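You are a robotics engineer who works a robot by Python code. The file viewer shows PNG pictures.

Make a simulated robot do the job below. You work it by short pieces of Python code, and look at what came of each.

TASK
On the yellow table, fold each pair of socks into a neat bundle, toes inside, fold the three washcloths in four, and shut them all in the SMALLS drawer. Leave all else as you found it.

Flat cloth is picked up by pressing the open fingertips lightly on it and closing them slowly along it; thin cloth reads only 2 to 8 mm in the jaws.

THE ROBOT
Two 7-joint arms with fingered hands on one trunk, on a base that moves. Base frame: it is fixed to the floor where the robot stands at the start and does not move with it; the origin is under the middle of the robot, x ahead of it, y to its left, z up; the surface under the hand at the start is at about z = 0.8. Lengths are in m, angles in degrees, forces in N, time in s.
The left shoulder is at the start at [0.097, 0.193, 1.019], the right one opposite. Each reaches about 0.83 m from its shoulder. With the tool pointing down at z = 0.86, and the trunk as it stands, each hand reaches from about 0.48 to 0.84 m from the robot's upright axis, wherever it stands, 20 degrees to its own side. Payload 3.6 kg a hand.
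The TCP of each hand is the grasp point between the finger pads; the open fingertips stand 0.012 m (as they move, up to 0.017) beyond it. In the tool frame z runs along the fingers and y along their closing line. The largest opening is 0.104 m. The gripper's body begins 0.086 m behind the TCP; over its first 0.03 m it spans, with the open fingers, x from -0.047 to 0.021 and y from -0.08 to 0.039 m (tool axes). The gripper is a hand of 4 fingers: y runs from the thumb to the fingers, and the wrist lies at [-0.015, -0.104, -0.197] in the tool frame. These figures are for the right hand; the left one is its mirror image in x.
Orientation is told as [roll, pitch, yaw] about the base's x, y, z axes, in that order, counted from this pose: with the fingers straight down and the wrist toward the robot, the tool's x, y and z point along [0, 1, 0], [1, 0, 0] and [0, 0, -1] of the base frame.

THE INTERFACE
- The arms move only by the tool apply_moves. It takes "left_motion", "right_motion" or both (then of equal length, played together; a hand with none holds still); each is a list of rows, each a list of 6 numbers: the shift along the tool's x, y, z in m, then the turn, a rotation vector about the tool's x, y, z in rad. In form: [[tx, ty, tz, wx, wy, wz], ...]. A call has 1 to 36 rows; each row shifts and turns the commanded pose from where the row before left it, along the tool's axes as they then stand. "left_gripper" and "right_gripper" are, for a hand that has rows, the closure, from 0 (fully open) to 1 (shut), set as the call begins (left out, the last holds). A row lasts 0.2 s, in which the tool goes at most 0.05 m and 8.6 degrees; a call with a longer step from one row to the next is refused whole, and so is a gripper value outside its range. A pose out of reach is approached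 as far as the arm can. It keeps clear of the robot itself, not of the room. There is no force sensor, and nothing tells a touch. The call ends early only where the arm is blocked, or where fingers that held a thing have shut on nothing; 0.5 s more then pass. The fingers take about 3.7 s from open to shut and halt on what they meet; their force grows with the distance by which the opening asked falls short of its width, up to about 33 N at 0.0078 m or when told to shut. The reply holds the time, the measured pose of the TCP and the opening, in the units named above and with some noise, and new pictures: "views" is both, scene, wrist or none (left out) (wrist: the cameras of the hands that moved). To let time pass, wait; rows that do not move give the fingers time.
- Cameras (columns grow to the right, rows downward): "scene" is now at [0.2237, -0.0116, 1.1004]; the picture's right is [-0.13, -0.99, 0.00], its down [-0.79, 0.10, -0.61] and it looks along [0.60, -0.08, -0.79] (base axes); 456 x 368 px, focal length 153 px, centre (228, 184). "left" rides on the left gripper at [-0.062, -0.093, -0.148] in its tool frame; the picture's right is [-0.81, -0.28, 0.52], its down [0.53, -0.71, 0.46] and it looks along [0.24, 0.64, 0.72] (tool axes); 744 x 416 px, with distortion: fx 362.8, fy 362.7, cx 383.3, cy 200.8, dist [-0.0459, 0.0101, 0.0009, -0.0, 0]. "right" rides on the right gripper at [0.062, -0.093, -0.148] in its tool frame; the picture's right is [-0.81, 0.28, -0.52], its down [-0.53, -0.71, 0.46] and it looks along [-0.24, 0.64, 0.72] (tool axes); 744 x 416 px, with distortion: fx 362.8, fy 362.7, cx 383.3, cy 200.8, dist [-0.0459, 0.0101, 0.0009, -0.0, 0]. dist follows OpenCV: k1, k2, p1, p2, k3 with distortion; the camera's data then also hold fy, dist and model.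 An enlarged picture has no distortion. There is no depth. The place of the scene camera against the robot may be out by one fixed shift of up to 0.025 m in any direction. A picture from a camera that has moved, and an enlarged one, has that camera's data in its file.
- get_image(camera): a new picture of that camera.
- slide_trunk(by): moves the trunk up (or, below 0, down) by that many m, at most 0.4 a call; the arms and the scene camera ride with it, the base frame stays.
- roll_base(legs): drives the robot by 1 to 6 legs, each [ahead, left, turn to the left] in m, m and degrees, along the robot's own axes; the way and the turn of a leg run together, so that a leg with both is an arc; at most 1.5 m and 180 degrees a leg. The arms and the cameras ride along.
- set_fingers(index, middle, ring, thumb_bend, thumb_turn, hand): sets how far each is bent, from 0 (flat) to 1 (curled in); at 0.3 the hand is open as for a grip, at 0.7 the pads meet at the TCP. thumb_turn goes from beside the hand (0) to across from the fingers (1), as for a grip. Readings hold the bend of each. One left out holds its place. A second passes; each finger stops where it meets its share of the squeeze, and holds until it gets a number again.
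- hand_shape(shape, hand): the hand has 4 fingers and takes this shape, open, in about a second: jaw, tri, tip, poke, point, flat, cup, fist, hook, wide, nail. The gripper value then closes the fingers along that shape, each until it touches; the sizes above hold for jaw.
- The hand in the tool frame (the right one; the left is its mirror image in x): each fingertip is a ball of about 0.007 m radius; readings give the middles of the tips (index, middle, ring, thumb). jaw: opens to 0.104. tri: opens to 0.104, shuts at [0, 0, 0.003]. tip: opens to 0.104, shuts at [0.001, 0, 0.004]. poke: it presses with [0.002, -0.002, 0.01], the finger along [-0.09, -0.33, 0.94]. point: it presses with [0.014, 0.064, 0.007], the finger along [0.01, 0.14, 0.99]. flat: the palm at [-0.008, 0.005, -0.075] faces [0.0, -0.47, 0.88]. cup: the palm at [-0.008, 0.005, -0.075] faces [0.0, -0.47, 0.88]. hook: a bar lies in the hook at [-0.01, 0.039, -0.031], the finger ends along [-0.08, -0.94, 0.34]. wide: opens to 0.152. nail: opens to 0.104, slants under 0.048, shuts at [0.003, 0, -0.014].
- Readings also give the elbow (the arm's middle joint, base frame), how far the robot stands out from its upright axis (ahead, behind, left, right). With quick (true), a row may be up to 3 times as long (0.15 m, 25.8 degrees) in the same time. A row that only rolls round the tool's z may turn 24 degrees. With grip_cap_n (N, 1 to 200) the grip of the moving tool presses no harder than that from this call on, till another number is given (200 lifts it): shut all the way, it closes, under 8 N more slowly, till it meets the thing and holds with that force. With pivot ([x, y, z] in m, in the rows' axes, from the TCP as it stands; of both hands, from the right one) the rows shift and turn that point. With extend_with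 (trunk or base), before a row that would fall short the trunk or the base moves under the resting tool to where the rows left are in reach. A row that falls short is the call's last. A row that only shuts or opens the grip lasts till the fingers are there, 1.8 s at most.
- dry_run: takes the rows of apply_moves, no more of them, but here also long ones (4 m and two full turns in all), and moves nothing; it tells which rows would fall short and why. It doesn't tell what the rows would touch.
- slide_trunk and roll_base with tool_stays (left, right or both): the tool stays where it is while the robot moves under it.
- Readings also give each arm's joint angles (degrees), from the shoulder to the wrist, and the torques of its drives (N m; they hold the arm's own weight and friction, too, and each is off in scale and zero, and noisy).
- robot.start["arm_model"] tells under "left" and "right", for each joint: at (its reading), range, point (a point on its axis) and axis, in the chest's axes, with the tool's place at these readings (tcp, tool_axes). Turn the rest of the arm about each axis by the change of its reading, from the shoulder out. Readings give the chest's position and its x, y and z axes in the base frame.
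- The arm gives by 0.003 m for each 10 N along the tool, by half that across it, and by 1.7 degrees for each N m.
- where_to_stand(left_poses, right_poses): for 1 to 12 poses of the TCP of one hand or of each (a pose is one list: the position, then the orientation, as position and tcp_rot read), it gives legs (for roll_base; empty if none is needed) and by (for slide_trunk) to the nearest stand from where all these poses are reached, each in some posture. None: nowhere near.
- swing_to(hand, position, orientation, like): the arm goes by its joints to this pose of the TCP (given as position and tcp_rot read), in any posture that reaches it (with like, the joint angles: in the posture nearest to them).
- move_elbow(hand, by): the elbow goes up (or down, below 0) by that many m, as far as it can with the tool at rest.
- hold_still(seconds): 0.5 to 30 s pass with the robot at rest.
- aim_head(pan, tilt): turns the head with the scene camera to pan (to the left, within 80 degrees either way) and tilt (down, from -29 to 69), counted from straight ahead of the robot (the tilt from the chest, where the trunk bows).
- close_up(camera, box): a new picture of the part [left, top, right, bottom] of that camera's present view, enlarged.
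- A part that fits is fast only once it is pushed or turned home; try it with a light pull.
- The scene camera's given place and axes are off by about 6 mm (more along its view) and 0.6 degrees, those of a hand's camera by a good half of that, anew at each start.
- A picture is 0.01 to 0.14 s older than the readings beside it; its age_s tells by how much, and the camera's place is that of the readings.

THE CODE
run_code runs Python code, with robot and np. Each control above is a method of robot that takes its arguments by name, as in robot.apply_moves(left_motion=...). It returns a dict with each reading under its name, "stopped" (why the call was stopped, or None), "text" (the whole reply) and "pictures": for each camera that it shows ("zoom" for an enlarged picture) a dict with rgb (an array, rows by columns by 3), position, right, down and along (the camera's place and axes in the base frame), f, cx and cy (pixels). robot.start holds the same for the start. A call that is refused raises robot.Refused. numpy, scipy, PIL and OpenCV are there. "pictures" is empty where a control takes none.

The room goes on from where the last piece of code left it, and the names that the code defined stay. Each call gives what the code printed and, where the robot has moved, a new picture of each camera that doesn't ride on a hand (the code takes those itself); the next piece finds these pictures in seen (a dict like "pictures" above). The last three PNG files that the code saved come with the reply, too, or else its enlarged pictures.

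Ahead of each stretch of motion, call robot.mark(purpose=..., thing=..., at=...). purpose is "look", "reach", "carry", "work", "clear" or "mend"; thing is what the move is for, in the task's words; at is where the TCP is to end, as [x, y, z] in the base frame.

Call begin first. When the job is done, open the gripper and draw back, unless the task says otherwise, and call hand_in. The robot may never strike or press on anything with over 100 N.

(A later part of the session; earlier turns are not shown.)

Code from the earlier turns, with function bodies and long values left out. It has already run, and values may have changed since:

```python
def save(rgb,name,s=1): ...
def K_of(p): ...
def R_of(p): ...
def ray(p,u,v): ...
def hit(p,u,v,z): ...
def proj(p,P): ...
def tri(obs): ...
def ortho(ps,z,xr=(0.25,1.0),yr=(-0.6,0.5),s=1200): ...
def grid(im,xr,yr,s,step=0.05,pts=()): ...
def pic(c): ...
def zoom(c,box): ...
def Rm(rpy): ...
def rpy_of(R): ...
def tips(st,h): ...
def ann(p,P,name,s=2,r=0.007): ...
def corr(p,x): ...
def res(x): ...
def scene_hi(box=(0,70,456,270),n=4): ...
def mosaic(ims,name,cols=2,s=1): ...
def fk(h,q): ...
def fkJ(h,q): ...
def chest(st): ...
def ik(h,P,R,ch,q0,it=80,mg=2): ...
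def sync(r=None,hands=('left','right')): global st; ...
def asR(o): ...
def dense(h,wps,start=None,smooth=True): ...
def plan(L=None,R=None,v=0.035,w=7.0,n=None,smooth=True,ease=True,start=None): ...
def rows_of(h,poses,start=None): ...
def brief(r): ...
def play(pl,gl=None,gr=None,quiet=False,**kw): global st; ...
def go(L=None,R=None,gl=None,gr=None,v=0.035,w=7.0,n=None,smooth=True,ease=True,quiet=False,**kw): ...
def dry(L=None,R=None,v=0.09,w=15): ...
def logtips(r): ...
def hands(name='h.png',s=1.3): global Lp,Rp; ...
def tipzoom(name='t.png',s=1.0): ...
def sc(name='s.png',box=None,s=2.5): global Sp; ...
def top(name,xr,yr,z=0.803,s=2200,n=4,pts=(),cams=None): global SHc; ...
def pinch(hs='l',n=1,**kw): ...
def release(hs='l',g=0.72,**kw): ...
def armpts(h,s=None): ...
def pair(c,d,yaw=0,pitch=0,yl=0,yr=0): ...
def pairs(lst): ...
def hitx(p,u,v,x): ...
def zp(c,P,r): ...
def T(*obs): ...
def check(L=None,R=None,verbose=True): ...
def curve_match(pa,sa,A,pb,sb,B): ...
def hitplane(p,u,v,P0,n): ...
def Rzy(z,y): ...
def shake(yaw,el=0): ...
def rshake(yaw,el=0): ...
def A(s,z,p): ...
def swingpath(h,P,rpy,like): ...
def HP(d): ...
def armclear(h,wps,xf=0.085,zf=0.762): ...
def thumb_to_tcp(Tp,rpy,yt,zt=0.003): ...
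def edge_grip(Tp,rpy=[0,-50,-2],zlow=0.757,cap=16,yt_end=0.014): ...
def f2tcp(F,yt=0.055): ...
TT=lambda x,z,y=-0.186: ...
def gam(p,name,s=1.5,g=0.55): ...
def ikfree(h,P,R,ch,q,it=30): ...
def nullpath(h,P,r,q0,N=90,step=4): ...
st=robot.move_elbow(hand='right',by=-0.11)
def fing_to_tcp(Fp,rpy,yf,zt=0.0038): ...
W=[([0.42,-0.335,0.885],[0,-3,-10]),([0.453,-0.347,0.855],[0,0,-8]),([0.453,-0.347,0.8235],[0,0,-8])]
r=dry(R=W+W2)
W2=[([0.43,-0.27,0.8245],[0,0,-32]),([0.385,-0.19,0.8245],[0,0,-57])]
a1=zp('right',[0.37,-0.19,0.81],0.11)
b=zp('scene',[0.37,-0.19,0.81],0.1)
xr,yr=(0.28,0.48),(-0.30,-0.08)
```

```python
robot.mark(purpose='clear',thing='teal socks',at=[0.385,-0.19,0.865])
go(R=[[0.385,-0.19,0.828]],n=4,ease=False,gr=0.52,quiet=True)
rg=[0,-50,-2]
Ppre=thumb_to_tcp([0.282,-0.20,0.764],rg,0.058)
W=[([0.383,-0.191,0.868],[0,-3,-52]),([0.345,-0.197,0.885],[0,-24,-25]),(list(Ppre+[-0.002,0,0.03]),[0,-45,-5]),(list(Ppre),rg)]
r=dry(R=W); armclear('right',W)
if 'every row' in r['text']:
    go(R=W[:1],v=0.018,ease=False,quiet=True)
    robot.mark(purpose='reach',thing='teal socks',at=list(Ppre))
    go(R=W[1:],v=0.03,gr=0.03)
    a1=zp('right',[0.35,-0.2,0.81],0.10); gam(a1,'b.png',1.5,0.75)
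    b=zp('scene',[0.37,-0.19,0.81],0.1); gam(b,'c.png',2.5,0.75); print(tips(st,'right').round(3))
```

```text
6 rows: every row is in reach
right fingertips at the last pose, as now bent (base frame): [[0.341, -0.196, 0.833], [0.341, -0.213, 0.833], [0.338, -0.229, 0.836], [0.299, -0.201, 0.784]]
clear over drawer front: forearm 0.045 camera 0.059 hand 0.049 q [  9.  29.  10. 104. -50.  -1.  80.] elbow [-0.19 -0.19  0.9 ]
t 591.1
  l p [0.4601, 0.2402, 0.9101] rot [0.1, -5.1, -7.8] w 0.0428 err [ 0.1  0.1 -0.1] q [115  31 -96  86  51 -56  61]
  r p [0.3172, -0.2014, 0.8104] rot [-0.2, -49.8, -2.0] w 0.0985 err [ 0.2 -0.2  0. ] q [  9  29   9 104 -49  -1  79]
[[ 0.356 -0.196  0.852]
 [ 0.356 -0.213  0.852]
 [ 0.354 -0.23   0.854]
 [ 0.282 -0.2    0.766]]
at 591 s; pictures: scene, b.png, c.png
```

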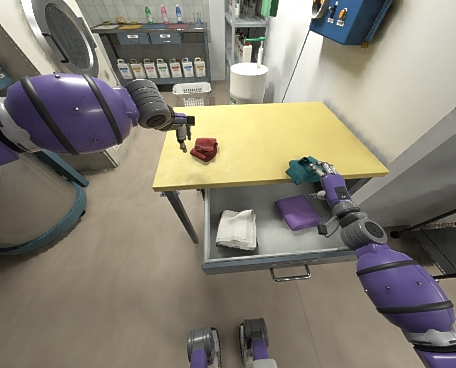

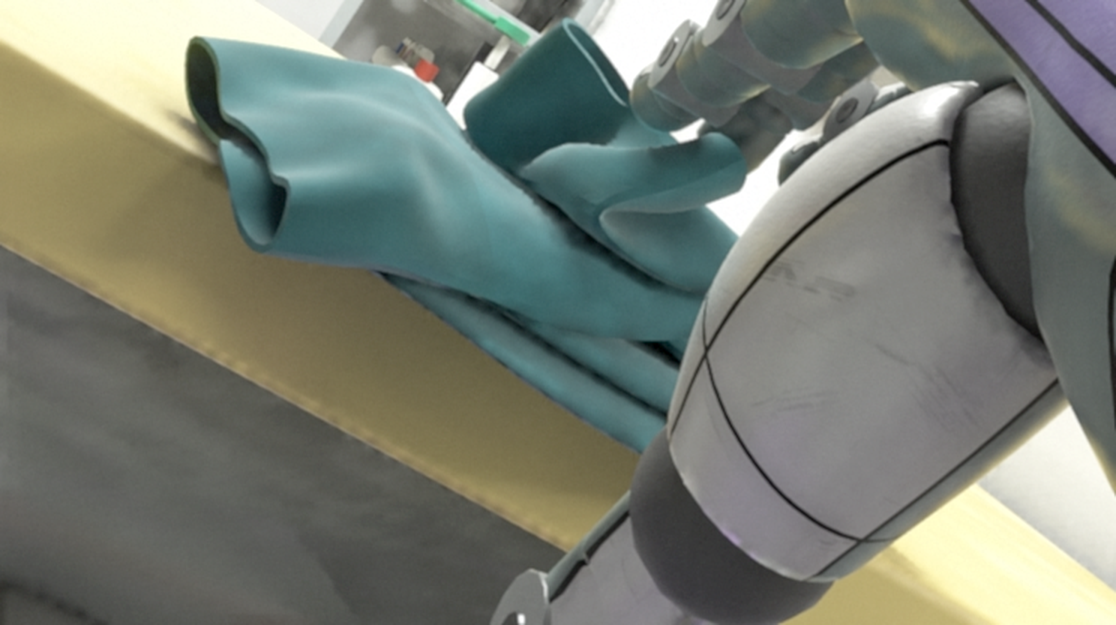

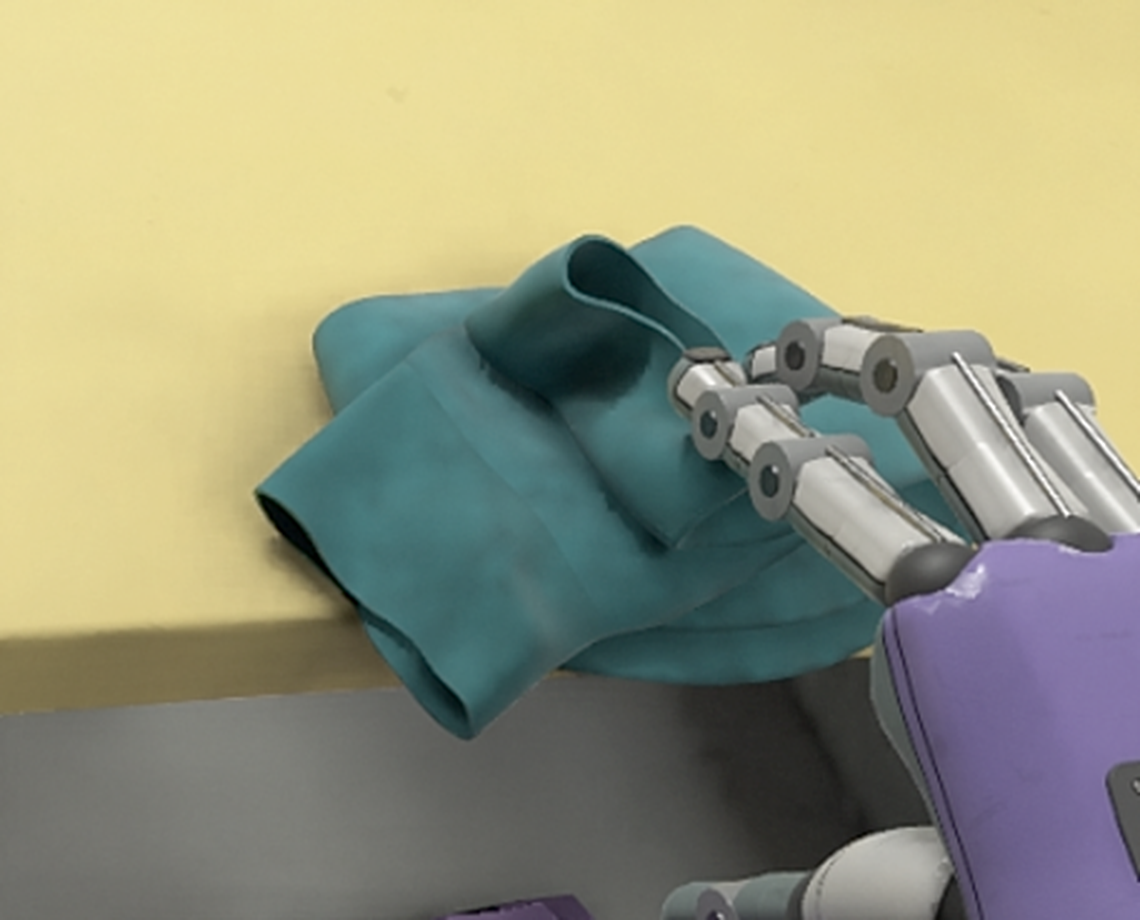

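```python
xr,yr=(0.28,0.48),(-0.30,-0.06)
top('t.png',xr,yr,z=0.82,s=4200)
for nm,pa,pb in [('cuff far corner',(200,38),(257,492)),('cuff near corner',(258,250),(470,738)),('upper cuff top',(570,20),(590,237)),('upper cuff corner',(601,212),(672,547)),('cuff mid',(283,182),(410,645))]:
    print(nm,T((a1,1.5,*pa),(b,2.5,*pb)))
for u,v in [(400,290),(520,372),(640,452)]:
    print([hitx(a1,u/1.5,v/1.5,x).round(3) for x in (0.32,0.33,0.34)])
print('table edge',[hit(a1,u/1.5,v/1.5,0.797).round(4) for u,v in [(60,85),(200,170)]])
Rp=pic('right'); gam(Rp,'b.png',1.5,0.7)
```

```text
cuff far corner (array([ 0.368, -0.119,  0.814]), array([2.9, 2.9]))
cuff near corner (array([ 0.305, -0.145,  0.802]), array([0.4, 0.4]))
upper cuff top (array([ 0.391, -0.182,  0.859]), array([1.8, 1.8]))
upper cuff corner (array([ 0.329, -0.189,  0.829]), array([1., 1.]))
cuff mid (array([ 0.329, -0.142,  0.806]), array([3.1, 3.1]))
[array([ 0.32 , -0.167,  0.804]), array([ 0.33 , -0.169,  0.802]), array([ 0.34 , -0.171,  0.8  ])]
[array([ 0.32 , -0.19 ,  0.802]), array([ 0.33 , -0.193,  0.8  ]), array([ 0.34 , -0.197,  0.798])]
[array([ 0.32 , -0.214,  0.801]), array([ 0.33 , -0.219,  0.799]), array([ 0.34 , -0.224,  0.797])]
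table edge [array([ 0.3645, -0.1073,  0.797 ]), array([ 0.3614, -0.1342,  0.797 ])]
at 591 s; pictures: t.png, b.png
```

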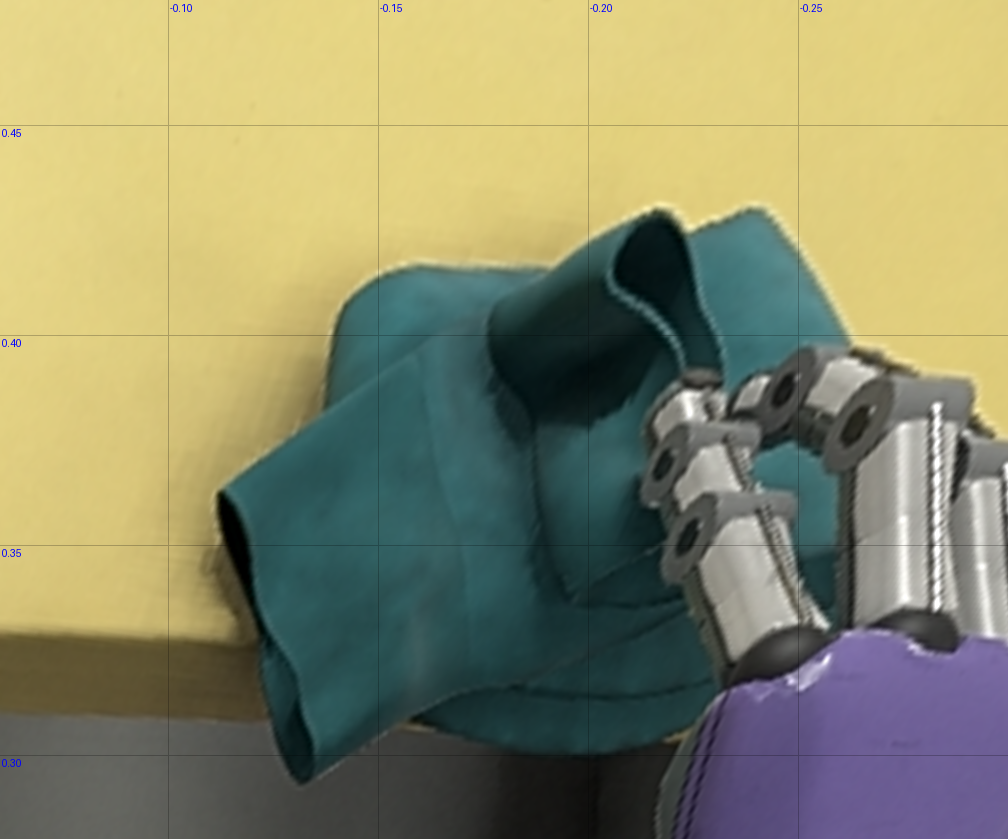

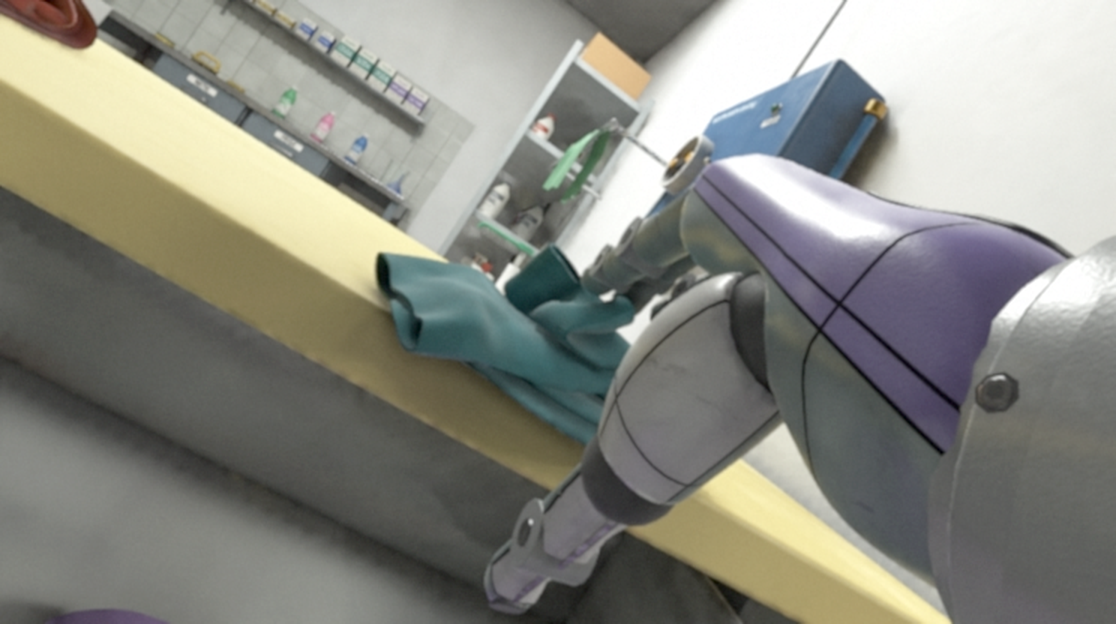

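```python
P=thumb_to_tcp([0.333,-0.193,0.773],rg,0.042)
robot.mark(purpose='reach',thing='teal socks',at=list(P))
go(R=[list(P)],n=6,ease=False,gr=0.35); logtips(st); print(tips(st,'right').round(3))
a1=zp('right',[0.35,-0.195,0.81],0.10); gam(a1,'b.png',1.5,0.75)
b=zp('scene',[0.37,-0.19,0.81],0.1); gam(b,'c.png',2.5,0.75)
```

```text
t 592.8
  l p [0.4602, 0.2402, 0.91] rot [0.1, -5.1, -7.8] w 0.0428 err [ 0.2  0.1 -0.2] q [115  31 -96  86  51 -56  61]
  r p [0.358, -0.1942, 0.8075] rot [-0.2, -49.8, -2.1] w 0.0686 err [ 0.3 -0.3  0.4] q [ 17  30   4  98 -48  -3  78]
   l w 0.0428 tips y [ 0.0287  0.0292  0.0291 -0.0296] z [0.0041 0.0034 0.0002 0.0027] bend [0.53, 0.54, 0.53, 0.54, 1.0]
   r w 0.0686 tips y [ 0.0415  0.0409  0.0423 -0.0417] z [0.004  0.0037 0.0011 0.0025] bend [0.44, 0.44, 0.44, 0.44, 0.99]
[[ 0.388 -0.189  0.837]
 [ 0.387 -0.206  0.836]
 [ 0.385 -0.223  0.839]
 [ 0.333 -0.193  0.774]]
at 593 s; pictures: scene, b.png, c.png
```

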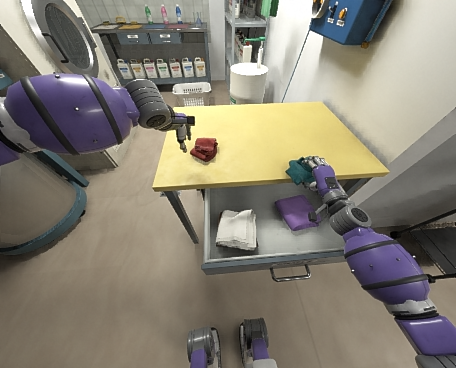

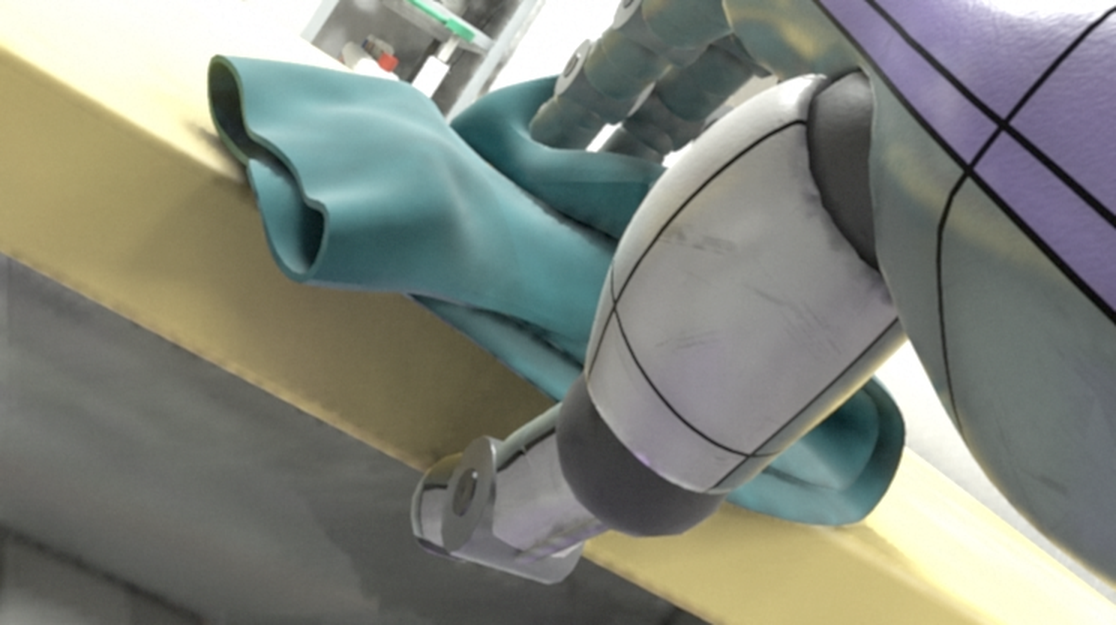

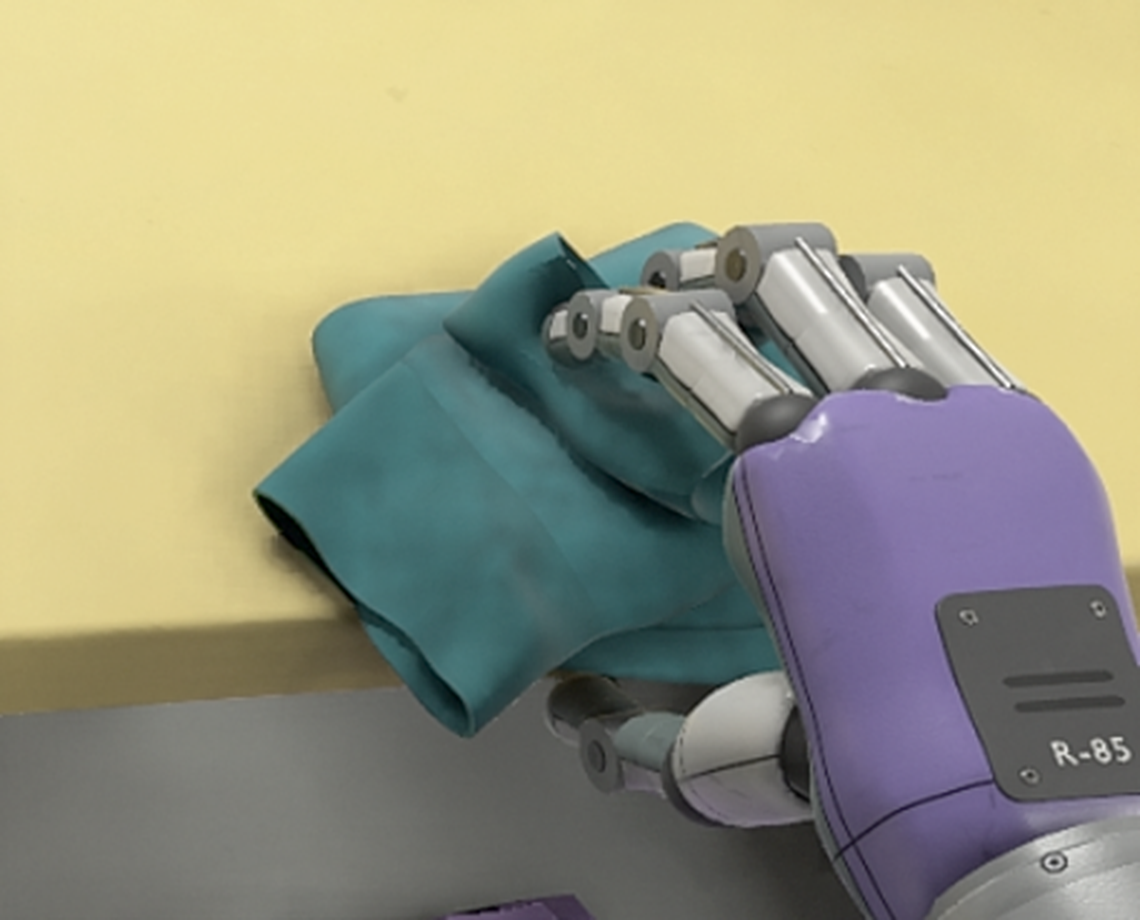

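```python
R_=Rm(rg); rows=[]
for k in range(1,9):
    sep=max(0.031,0.084-0.0068*k); zt=max(0.773,0.8205-sep*0.766)
    rows.append((thumb_to_tcp([0.333,-0.193,zt],rg,sep/2),R_))
robot.mark(purpose='reach',thing='teal socks',at=list(rows[-1][0]))
play({'right':rows},gr=1,grip_cap_n=14); logtips(st); print(tips(st,'right').round(3))
a1=zp('right',[0.345,-0.195,0.81],0.10); gam(a1,'b.png',1.5,0.75)
b=zp('scene',[0.36,-0.19,0.81],0.1); gam(b,'c.png',2.5,0.75)
```

```text
t 594.9
  l p [0.4599, 0.2403, 0.9102] rot [0.0, -5.1, -7.8] w 0.0428 err [-0.1  0.2  0. ] q [115  31 -96  86  51 -56  61]
  r p [0.341, -0.1927, 0.8116] rot [-0.3, -49.9, -2.0] w 0.0187 err [0.3 0.6 1. ] q [ 14  30   5 102 -48  -4  78]
   l w 0.0428 tips y [ 0.0287  0.0292  0.0291 -0.0296] z [0.0041 0.0034 0.0002 0.0027] bend [0.53, 0.54, 0.53, 0.54, 1.0]
   r w 0.0187 tips y [ 0.0157  0.0166  0.0165 -0.0202] z [0.0054 0.0046 0.001  0.0033] bend [0.63, 0.62, 0.63, 0.61, 1.0]
[[ 0.355 -0.187  0.82 ]
 [ 0.355 -0.205  0.821]
 [ 0.351 -0.22   0.824]
 [ 0.331 -0.192  0.794]]
at 596 s; pictures: scene, b.png, c.png
```

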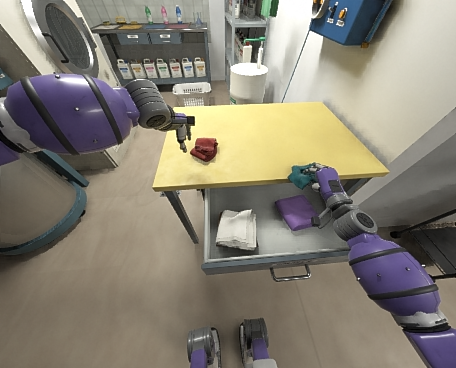

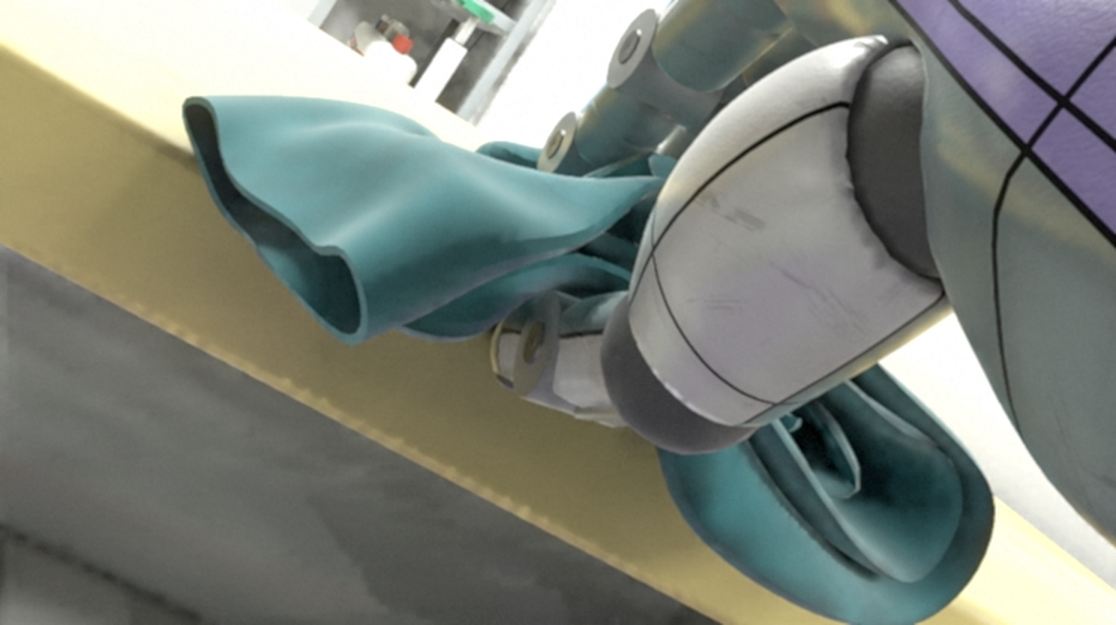

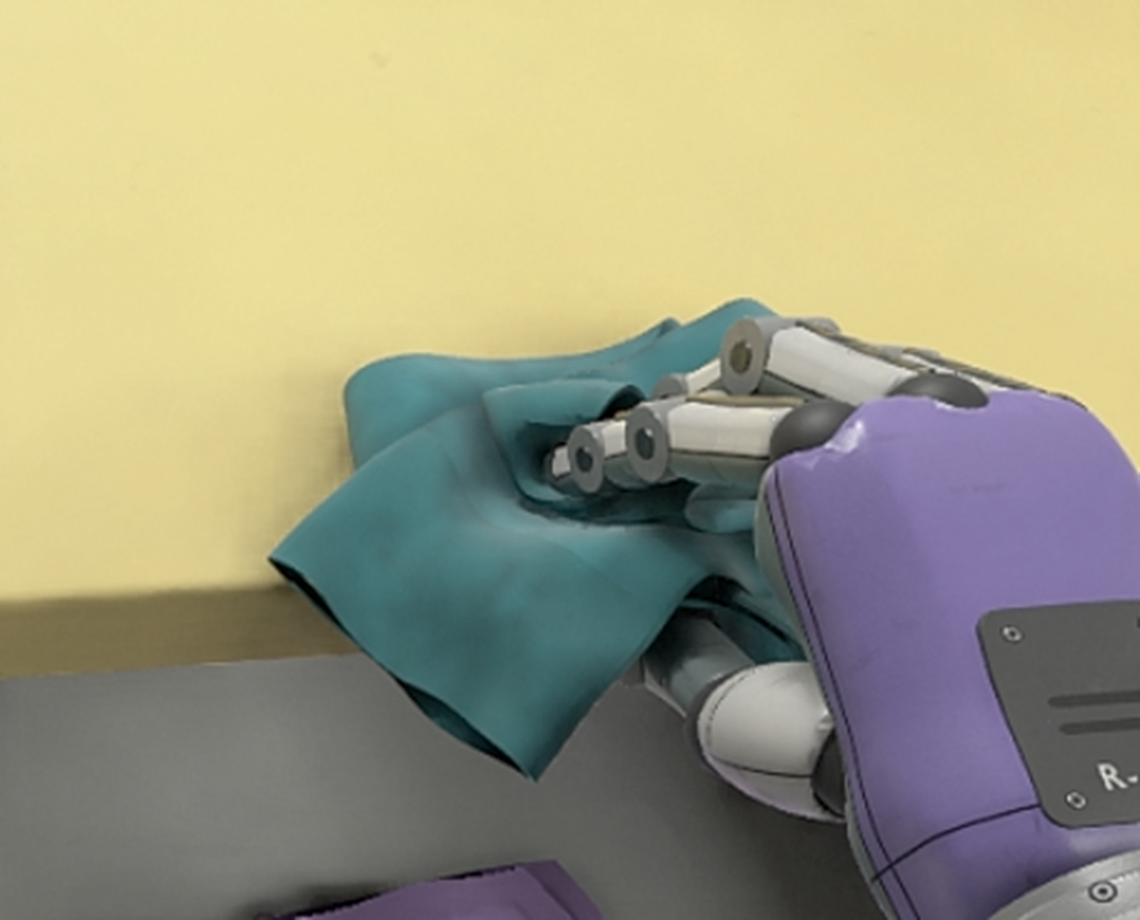

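```python
W=[[0.335,-0.193,0.835],[0.30,-0.195,0.842],([0.278,-0.197,0.825],[0,-46,-2]),([0.285,-0.198,0.78],[0,-38,-2])]
armclear('right',W+[([0.288,-0.195,0.748],[0,-33,-2]),([0.268,-0.185,0.725],[0,-27,-2]),([0.256,-0.18,0.712],[0,-23,-2])])
robot.mark(purpose='carry',thing='teal socks',at=[0.256,-0.18,0.712])
go(R=W,v=0.018); logtips(st)
a1=zp('right',[0.29,-0.195,0.76],0.12); gam(a1,'b.png',1.5,0.75)
b=zp('scene',[0.28,-0.19,0.74],0.13); gam(b,'c.png',2.5,0.75)
```

```text
clear over drawer front: forearm 0.041 camera 0.026 hand 0.019 q [  9.  56. -17. 107. -23. -26.  79.] elbow [-0.16 -0.29  0.98]
t 598.4
  l p [0.46, 0.2402, 0.9102] rot [0.0, -5.1, -7.8] w 0.0428 err [0.  0.1 0. ] q [115  31 -96  86  51 -56  61]
  r p [0.285, -0.198, 0.7804] rot [0.0, -38.1, -2.3] w 0.0030 err [0.  0.  0.4] q [  3  46   0 109 -38 -17  82]
   l w 0.0428 tips y [ 0.0287  0.0292  0.0291 -0.0296] z [0.0041 0.0034 0.0002 0.0027] bend [0.53, 0.54, 0.53, 0.54, 1.0]
   r w 0.003 tips y [ 0.0087  0.0089  0.0062 -0.0133] z [ 0.0047  0.0034 -0.0001  0.003 ] bend [0.66, 0.68, 0.7, 0.66, 1.0]
at 599 s; pictures: scene, b.png, c.png
```

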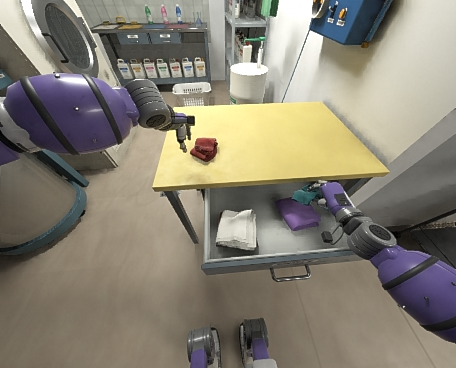

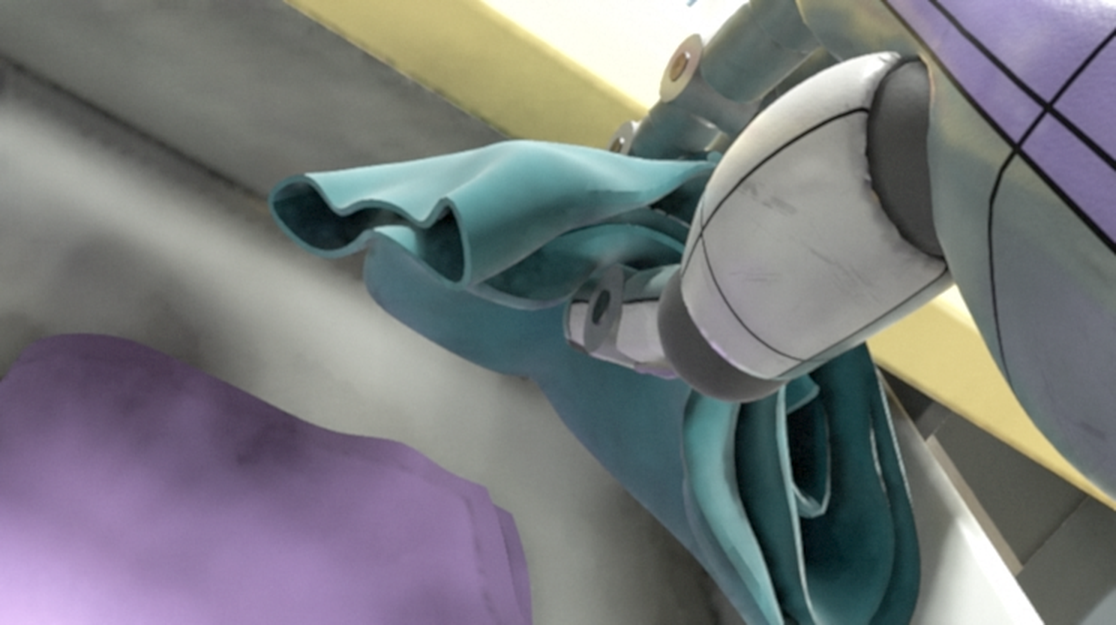

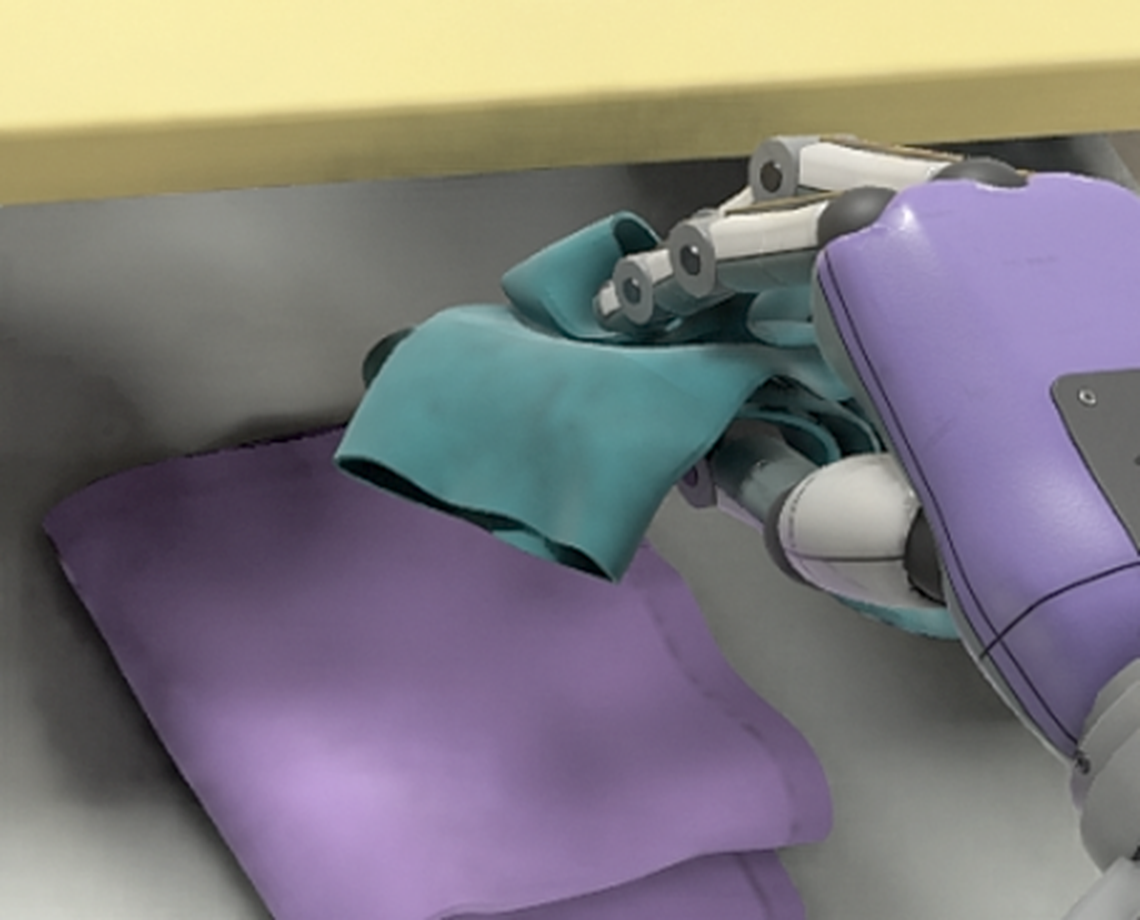

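```python
W=[([0.286,-0.197,0.753],[0,-33,-2]),([0.27,-0.183,0.725],[0,-27,-2]),([0.256,-0.173,0.706],[0,-23,-2])]
go(R=W,v=0.015); logtips(st); print(tips(st,'right').round(3))
a1=zp('right',[0.26,-0.18,0.70],0.12); gam(a1,'b.png',1.5,0.75)
b=zp('scene',[0.26,-0.18,0.70],0.13); gam(b,'c.png',2.5,0.75)
```

```text
t 601.0
  l p [0.46, 0.2401, 0.9102] rot [0.0, -5.1, -7.8] w 0.0428 err [0. 0. 0.] q [115  31 -96  86  51 -56  61]
  r p [0.2567, -0.1725, 0.7066] rot [-0.1, -22.9, -2.1] w 0.0027 err [0.7 0.5 0.6] q [ 10  54 -19 107 -24 -28  79]
   l w 0.0428 tips y [ 0.0287  0.0292  0.0291 -0.0296] z [0.0041 0.0034 0.0002 0.0027] bend [0.53, 0.54, 0.53, 0.54, 1.0]
   r w 0.0027 tips y [ 0.0081  0.0089  0.005  -0.0133] z [0.0049 0.0034 0.     0.003 ] bend [0.67, 0.69, 0.71, 0.66, 1.0]
[[ 0.266 -0.166  0.705]
 [ 0.266 -0.184  0.707]
 [ 0.26  -0.2    0.709]
 [ 0.246 -0.171  0.699]]
at 602 s; pictures: scene, b.png, c.png
```

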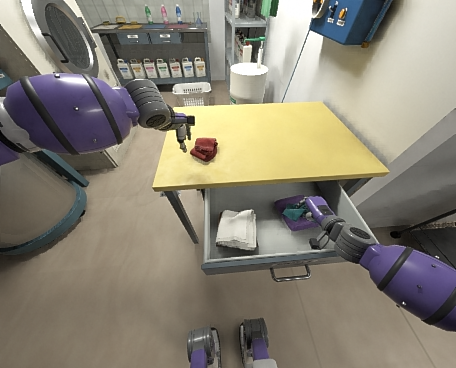

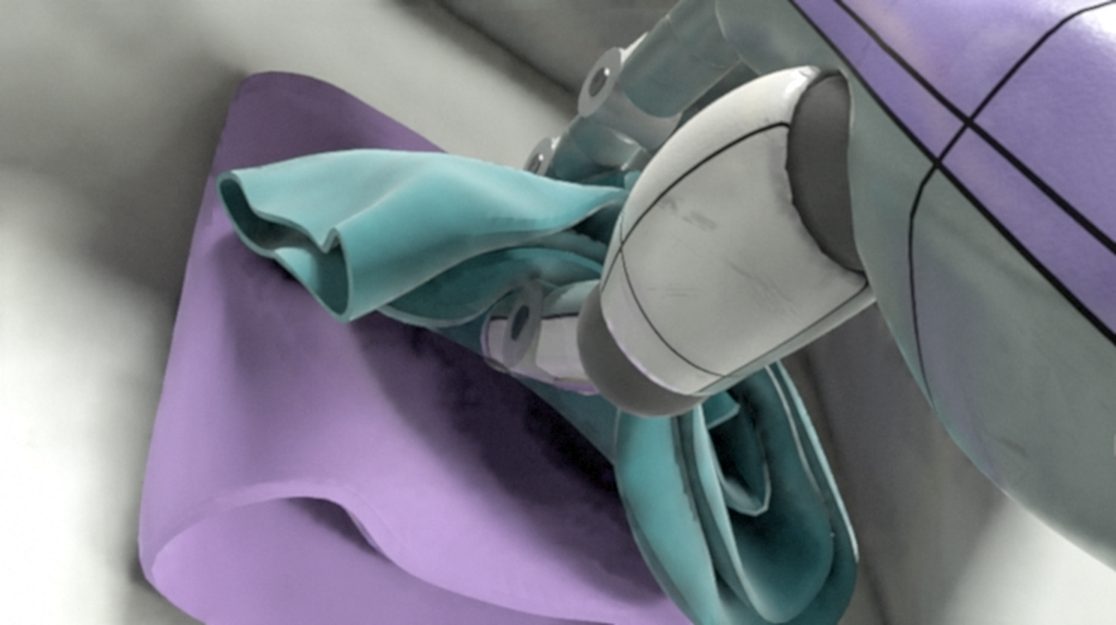

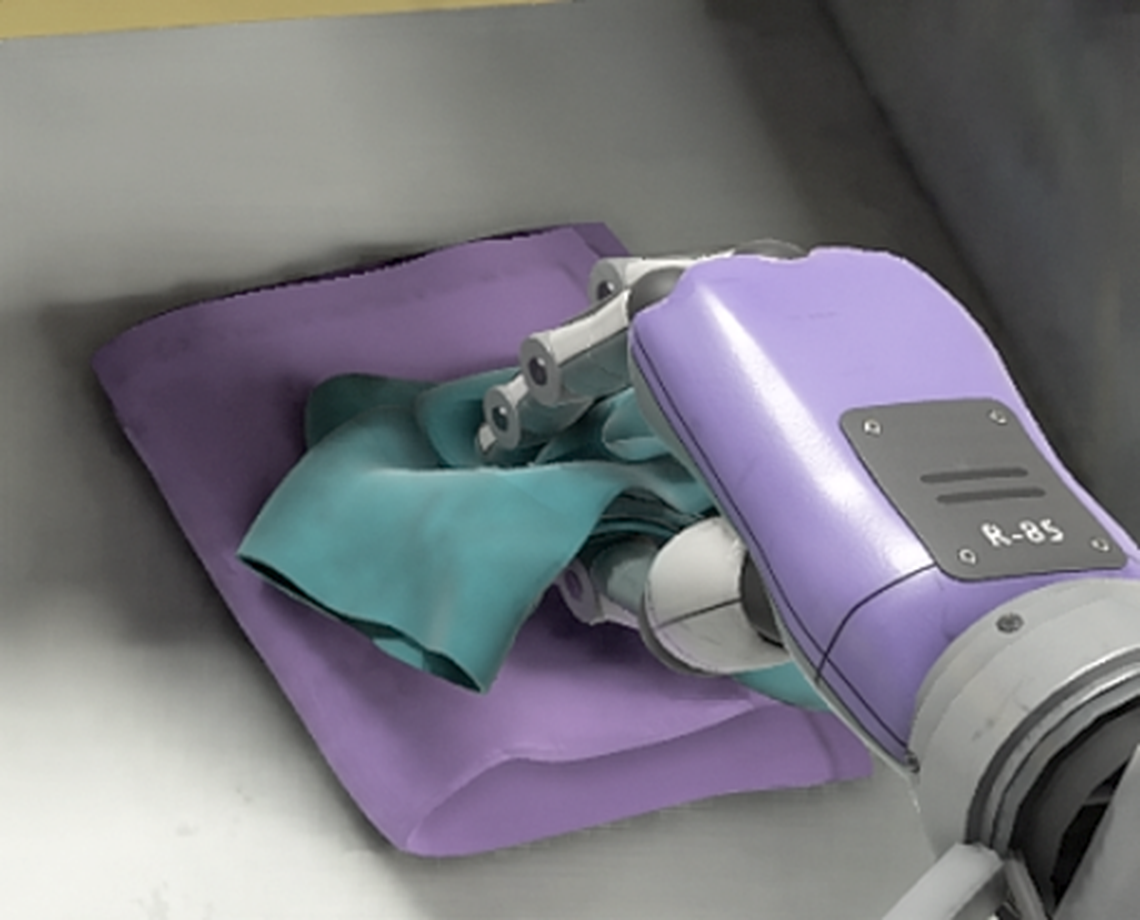

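```python
robot.mark(purpose='clear',thing='teal socks',at=[0.24,-0.2,0.79])
go(R=[([0.247,-0.173,0.712],[0,-18,-2])],n=7,ease=False,gr=0.25,quiet=True); print(tips(st,'right').round(3))
go(R=[([0.236,-0.174,0.735],[0,-16,-2]),([0.235,-0.20,0.80],[0,-14,-4])],v=0.022)
a1=zp('right',[0.26,-0.18,0.70],0.12); gam(a1,'b.png',1.5,0.75)
b=zp('scene',[0.26,-0.18,0.70],0.13); gam(b,'c.png',2.5,0.75)
```

```text
[[ 0.292 -0.168  0.722]
 [ 0.292 -0.185  0.723]
 [ 0.29  -0.202  0.726]
 [ 0.203 -0.17   0.695]]
t 605.2
  l p [0.4602, 0.2404, 0.9099] rot [0.0, -5.1, -7.8] w 0.0428 err [ 0.2  0.3 -0.3] q [115  31 -96  86  51 -56  61]
  r p [0.236, -0.1989, 0.8001] rot [0.2, -14.1, -3.9] w 0.0777 err [1.  1.1 0.1] q [ -1  87 -12 124  -4 -38  93]
at 605 s; pictures: scene, b.png, c.png
```

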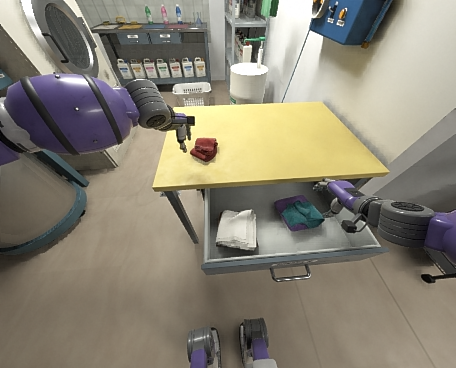

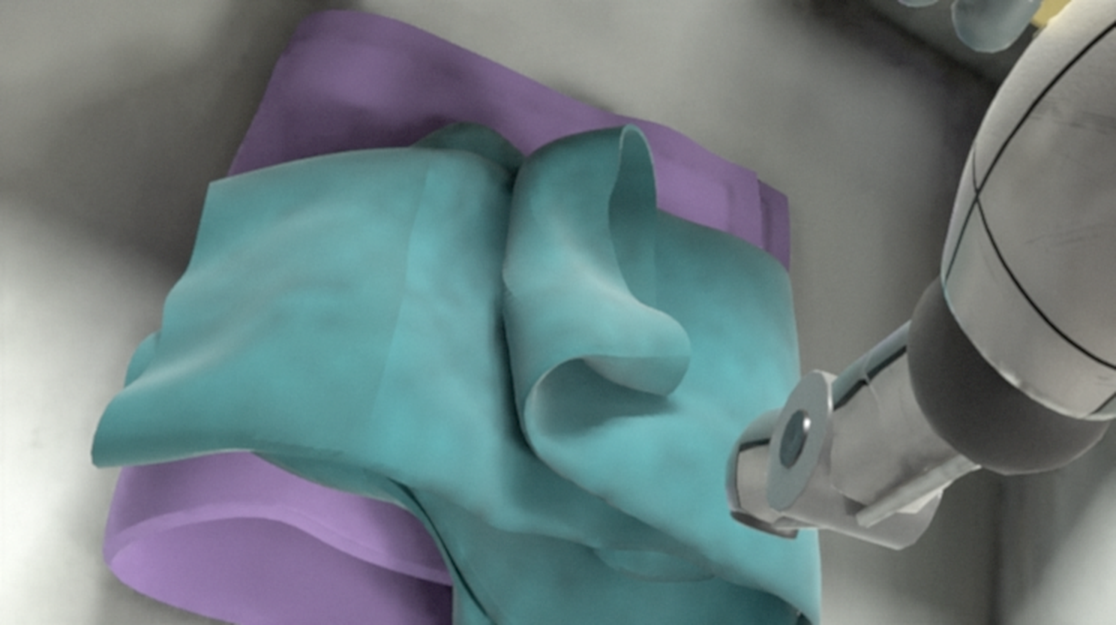

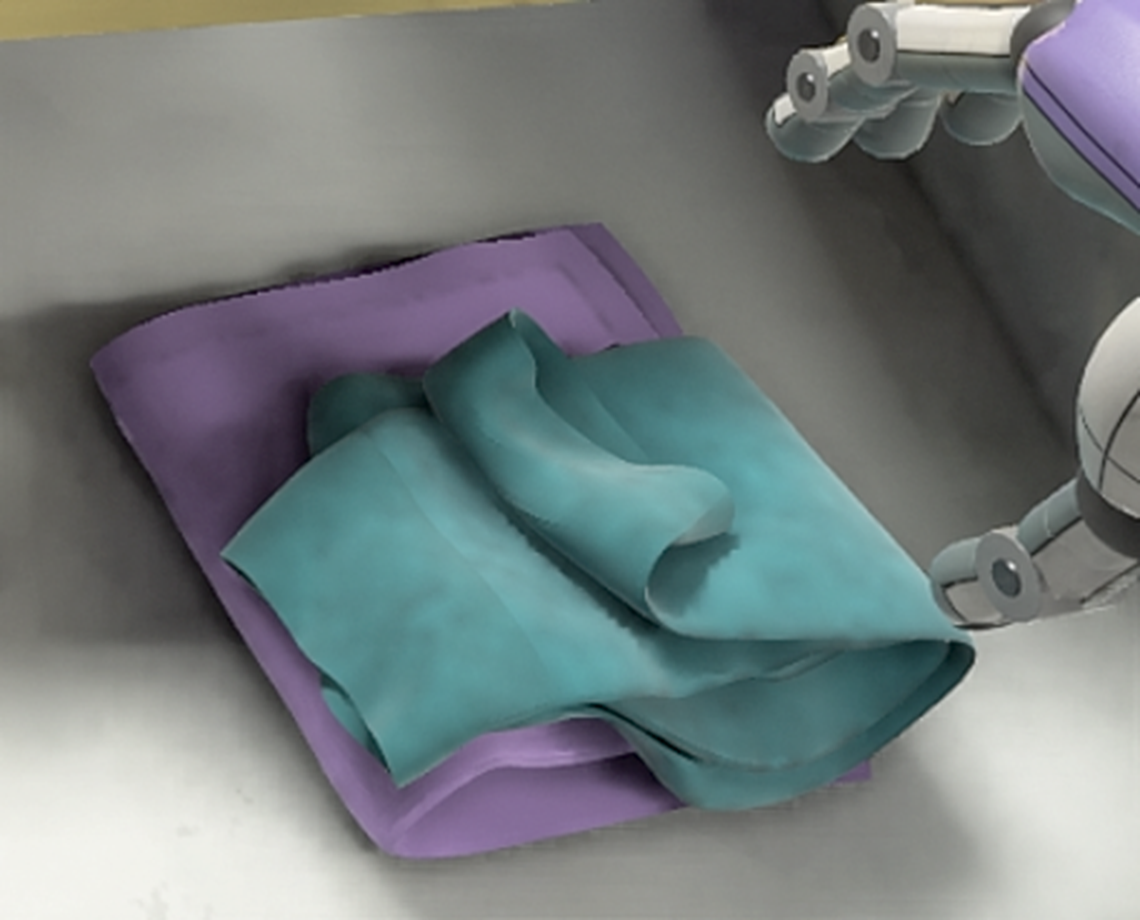

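```python
xr,yr=(0.14,0.37),(-0.31,-0.06)
top('t.png',xr,yr,z=0.695,s=3800)
for nm,pa,pb in [('cuff far corner',(210,183),(222,552)),('cuff near corner',(95,465),(400,786)),('upper cuff top',(630,127),(515,312)),('upper cuff near',(690,360),(732,505)),('fold near',(812,620),(968,640)),('fold far',(785,265),(705,340)),('toe fold far',(465,123),(350,377))]:
    print(nm,T((a1,1.5,*pa),(b,2.5,*pb)))
Rp=pic('right'); gam(Rp,'b.png',1.5,0.7)
```

```text
cuff far corner (array([ 0.258, -0.102,  0.684]), array([3.8, 3.8]))
cuff near corner (array([ 0.195, -0.115,  0.697]), array([4.2, 4.2]))
upper cuff top (array([ 0.289, -0.172,  0.724]), array([2.9, 2.9]))
upper cuff near (array([ 0.235, -0.196,  0.732]), array([4.3, 4.3]))
fold near (array([ 0.201, -0.235,  0.726]), array([3.6, 3.6]))
fold far (array([ 0.284, -0.222,  0.711]), array([3.6, 3.6]))
toe fold far (array([ 0.291, -0.141,  0.698]), array([2.8, 2.8]))
at 605 s; pictures: t.png, b.png
```

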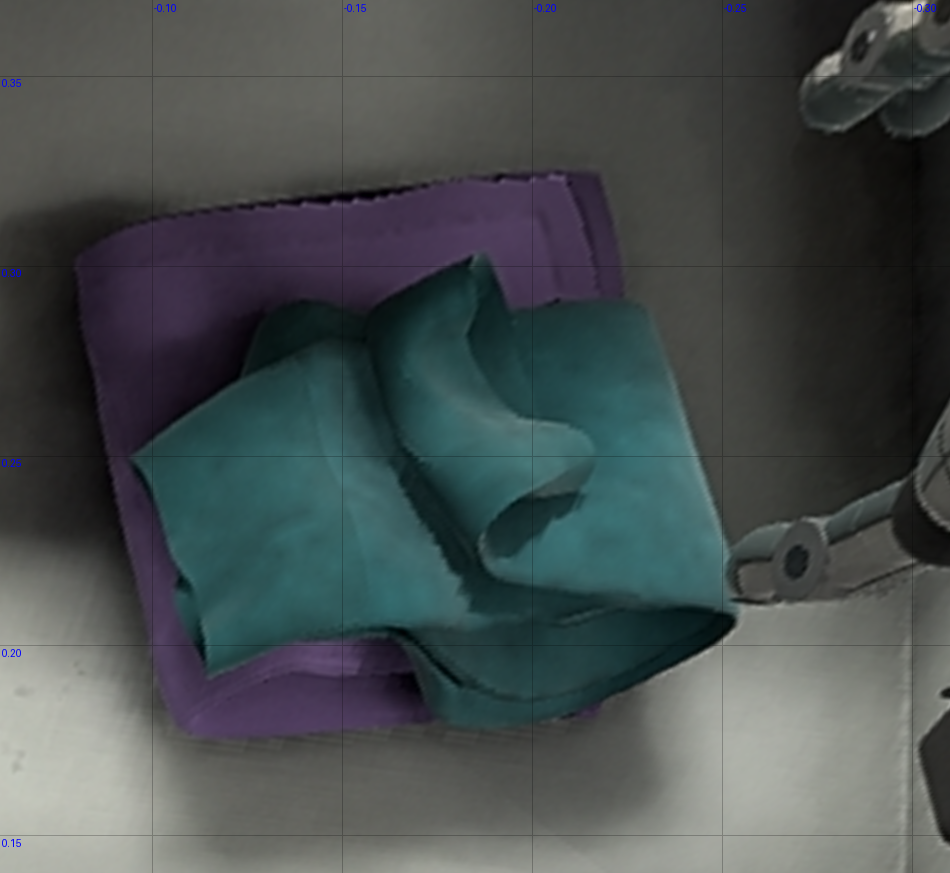

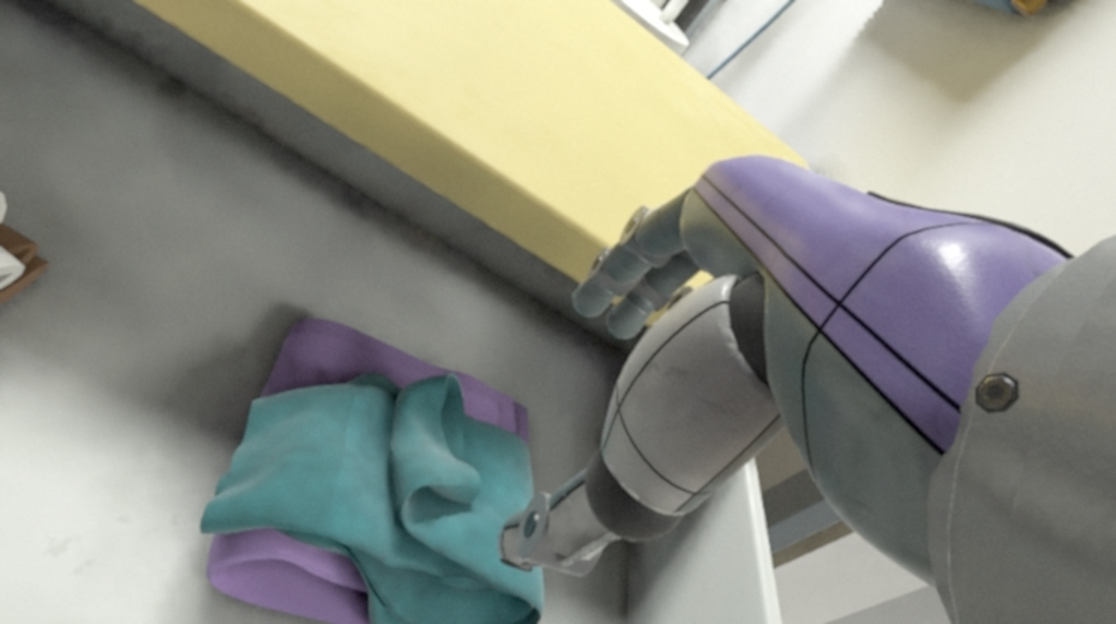

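```python
rc=[0,-4,18]
W=[([0.262,-0.228,0.765],[0,-6,14]),([0.268,-0.226,0.724],rc)]
W2=[([0.257,-0.19,0.723],rc),([0.244,-0.155,0.718],rc),([0.236,-0.132,0.715],rc)]
r=dry(R=W+W2); armclear('right',W+W2)
if 'every row' in r['text']:
    robot.mark(purpose='mend',thing='teal socks',at=[0.268,-0.226,0.724])
    go(R=W,n=9,gr=0.68); logtips(st); print(tips(st,'right').round(3))
    a1=zp('right',[0.26,-0.19,0.71],0.10); gam(a1,'b.png',1.5,0.75)
    b=zp('scene',[0.26,-0.18,0.70],0.13); gam(b,'c.png',2.5,0.75)
```

```text
3 rows: every row is in reach
right fingertips at the last pose, as now bent (base frame): [[0.279, -0.111, 0.715], [0.284, -0.128, 0.715], [0.289, -0.144, 0.719], [0.192, -0.146, 0.709]]
clear over drawer front: forearm 0.095 camera 0.070 hand 0.055 q [ 29.  67. -36. 110.  32. -31.  33.] elbow [-0.1  -0.31  1.03]
t 607.5
  l p [0.4601, 0.2402, 0.9101] rot [0.0, -5.1, -7.8] w 0.0428 err [ 0.1  0.1 -0.1] q [115  31 -96  86  51 -56  61]
  r p [0.2688, -0.2246, 0.7244] rot [0.3, -4.0, 17.9] w 0.0310 err [0.8 1.4 0.4] q [ 41  74 -45  95  69 -20   1]
   l w 0.0428 tips y [ 0.0287  0.0292  0.0291 -0.0296] z [0.0041 0.0034 0.0002 0.0027] bend [0.53, 0.54, 0.53, 0.54, 1.0]
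   r w 0.031 tips y [ 0.0229  0.0248  0.0237 -0.0238] z [0.0041 0.0039 0.0008 0.0031] bend [0.57, 0.57, 0.57, 0.58, 1.0]
[[ 0.289 -0.212  0.722]
 [ 0.296 -0.227  0.722]
 [ 0.3   -0.244  0.725]
 [ 0.246 -0.232  0.72 ]]
at 607 s; pictures: scene, b.png, c.png
```

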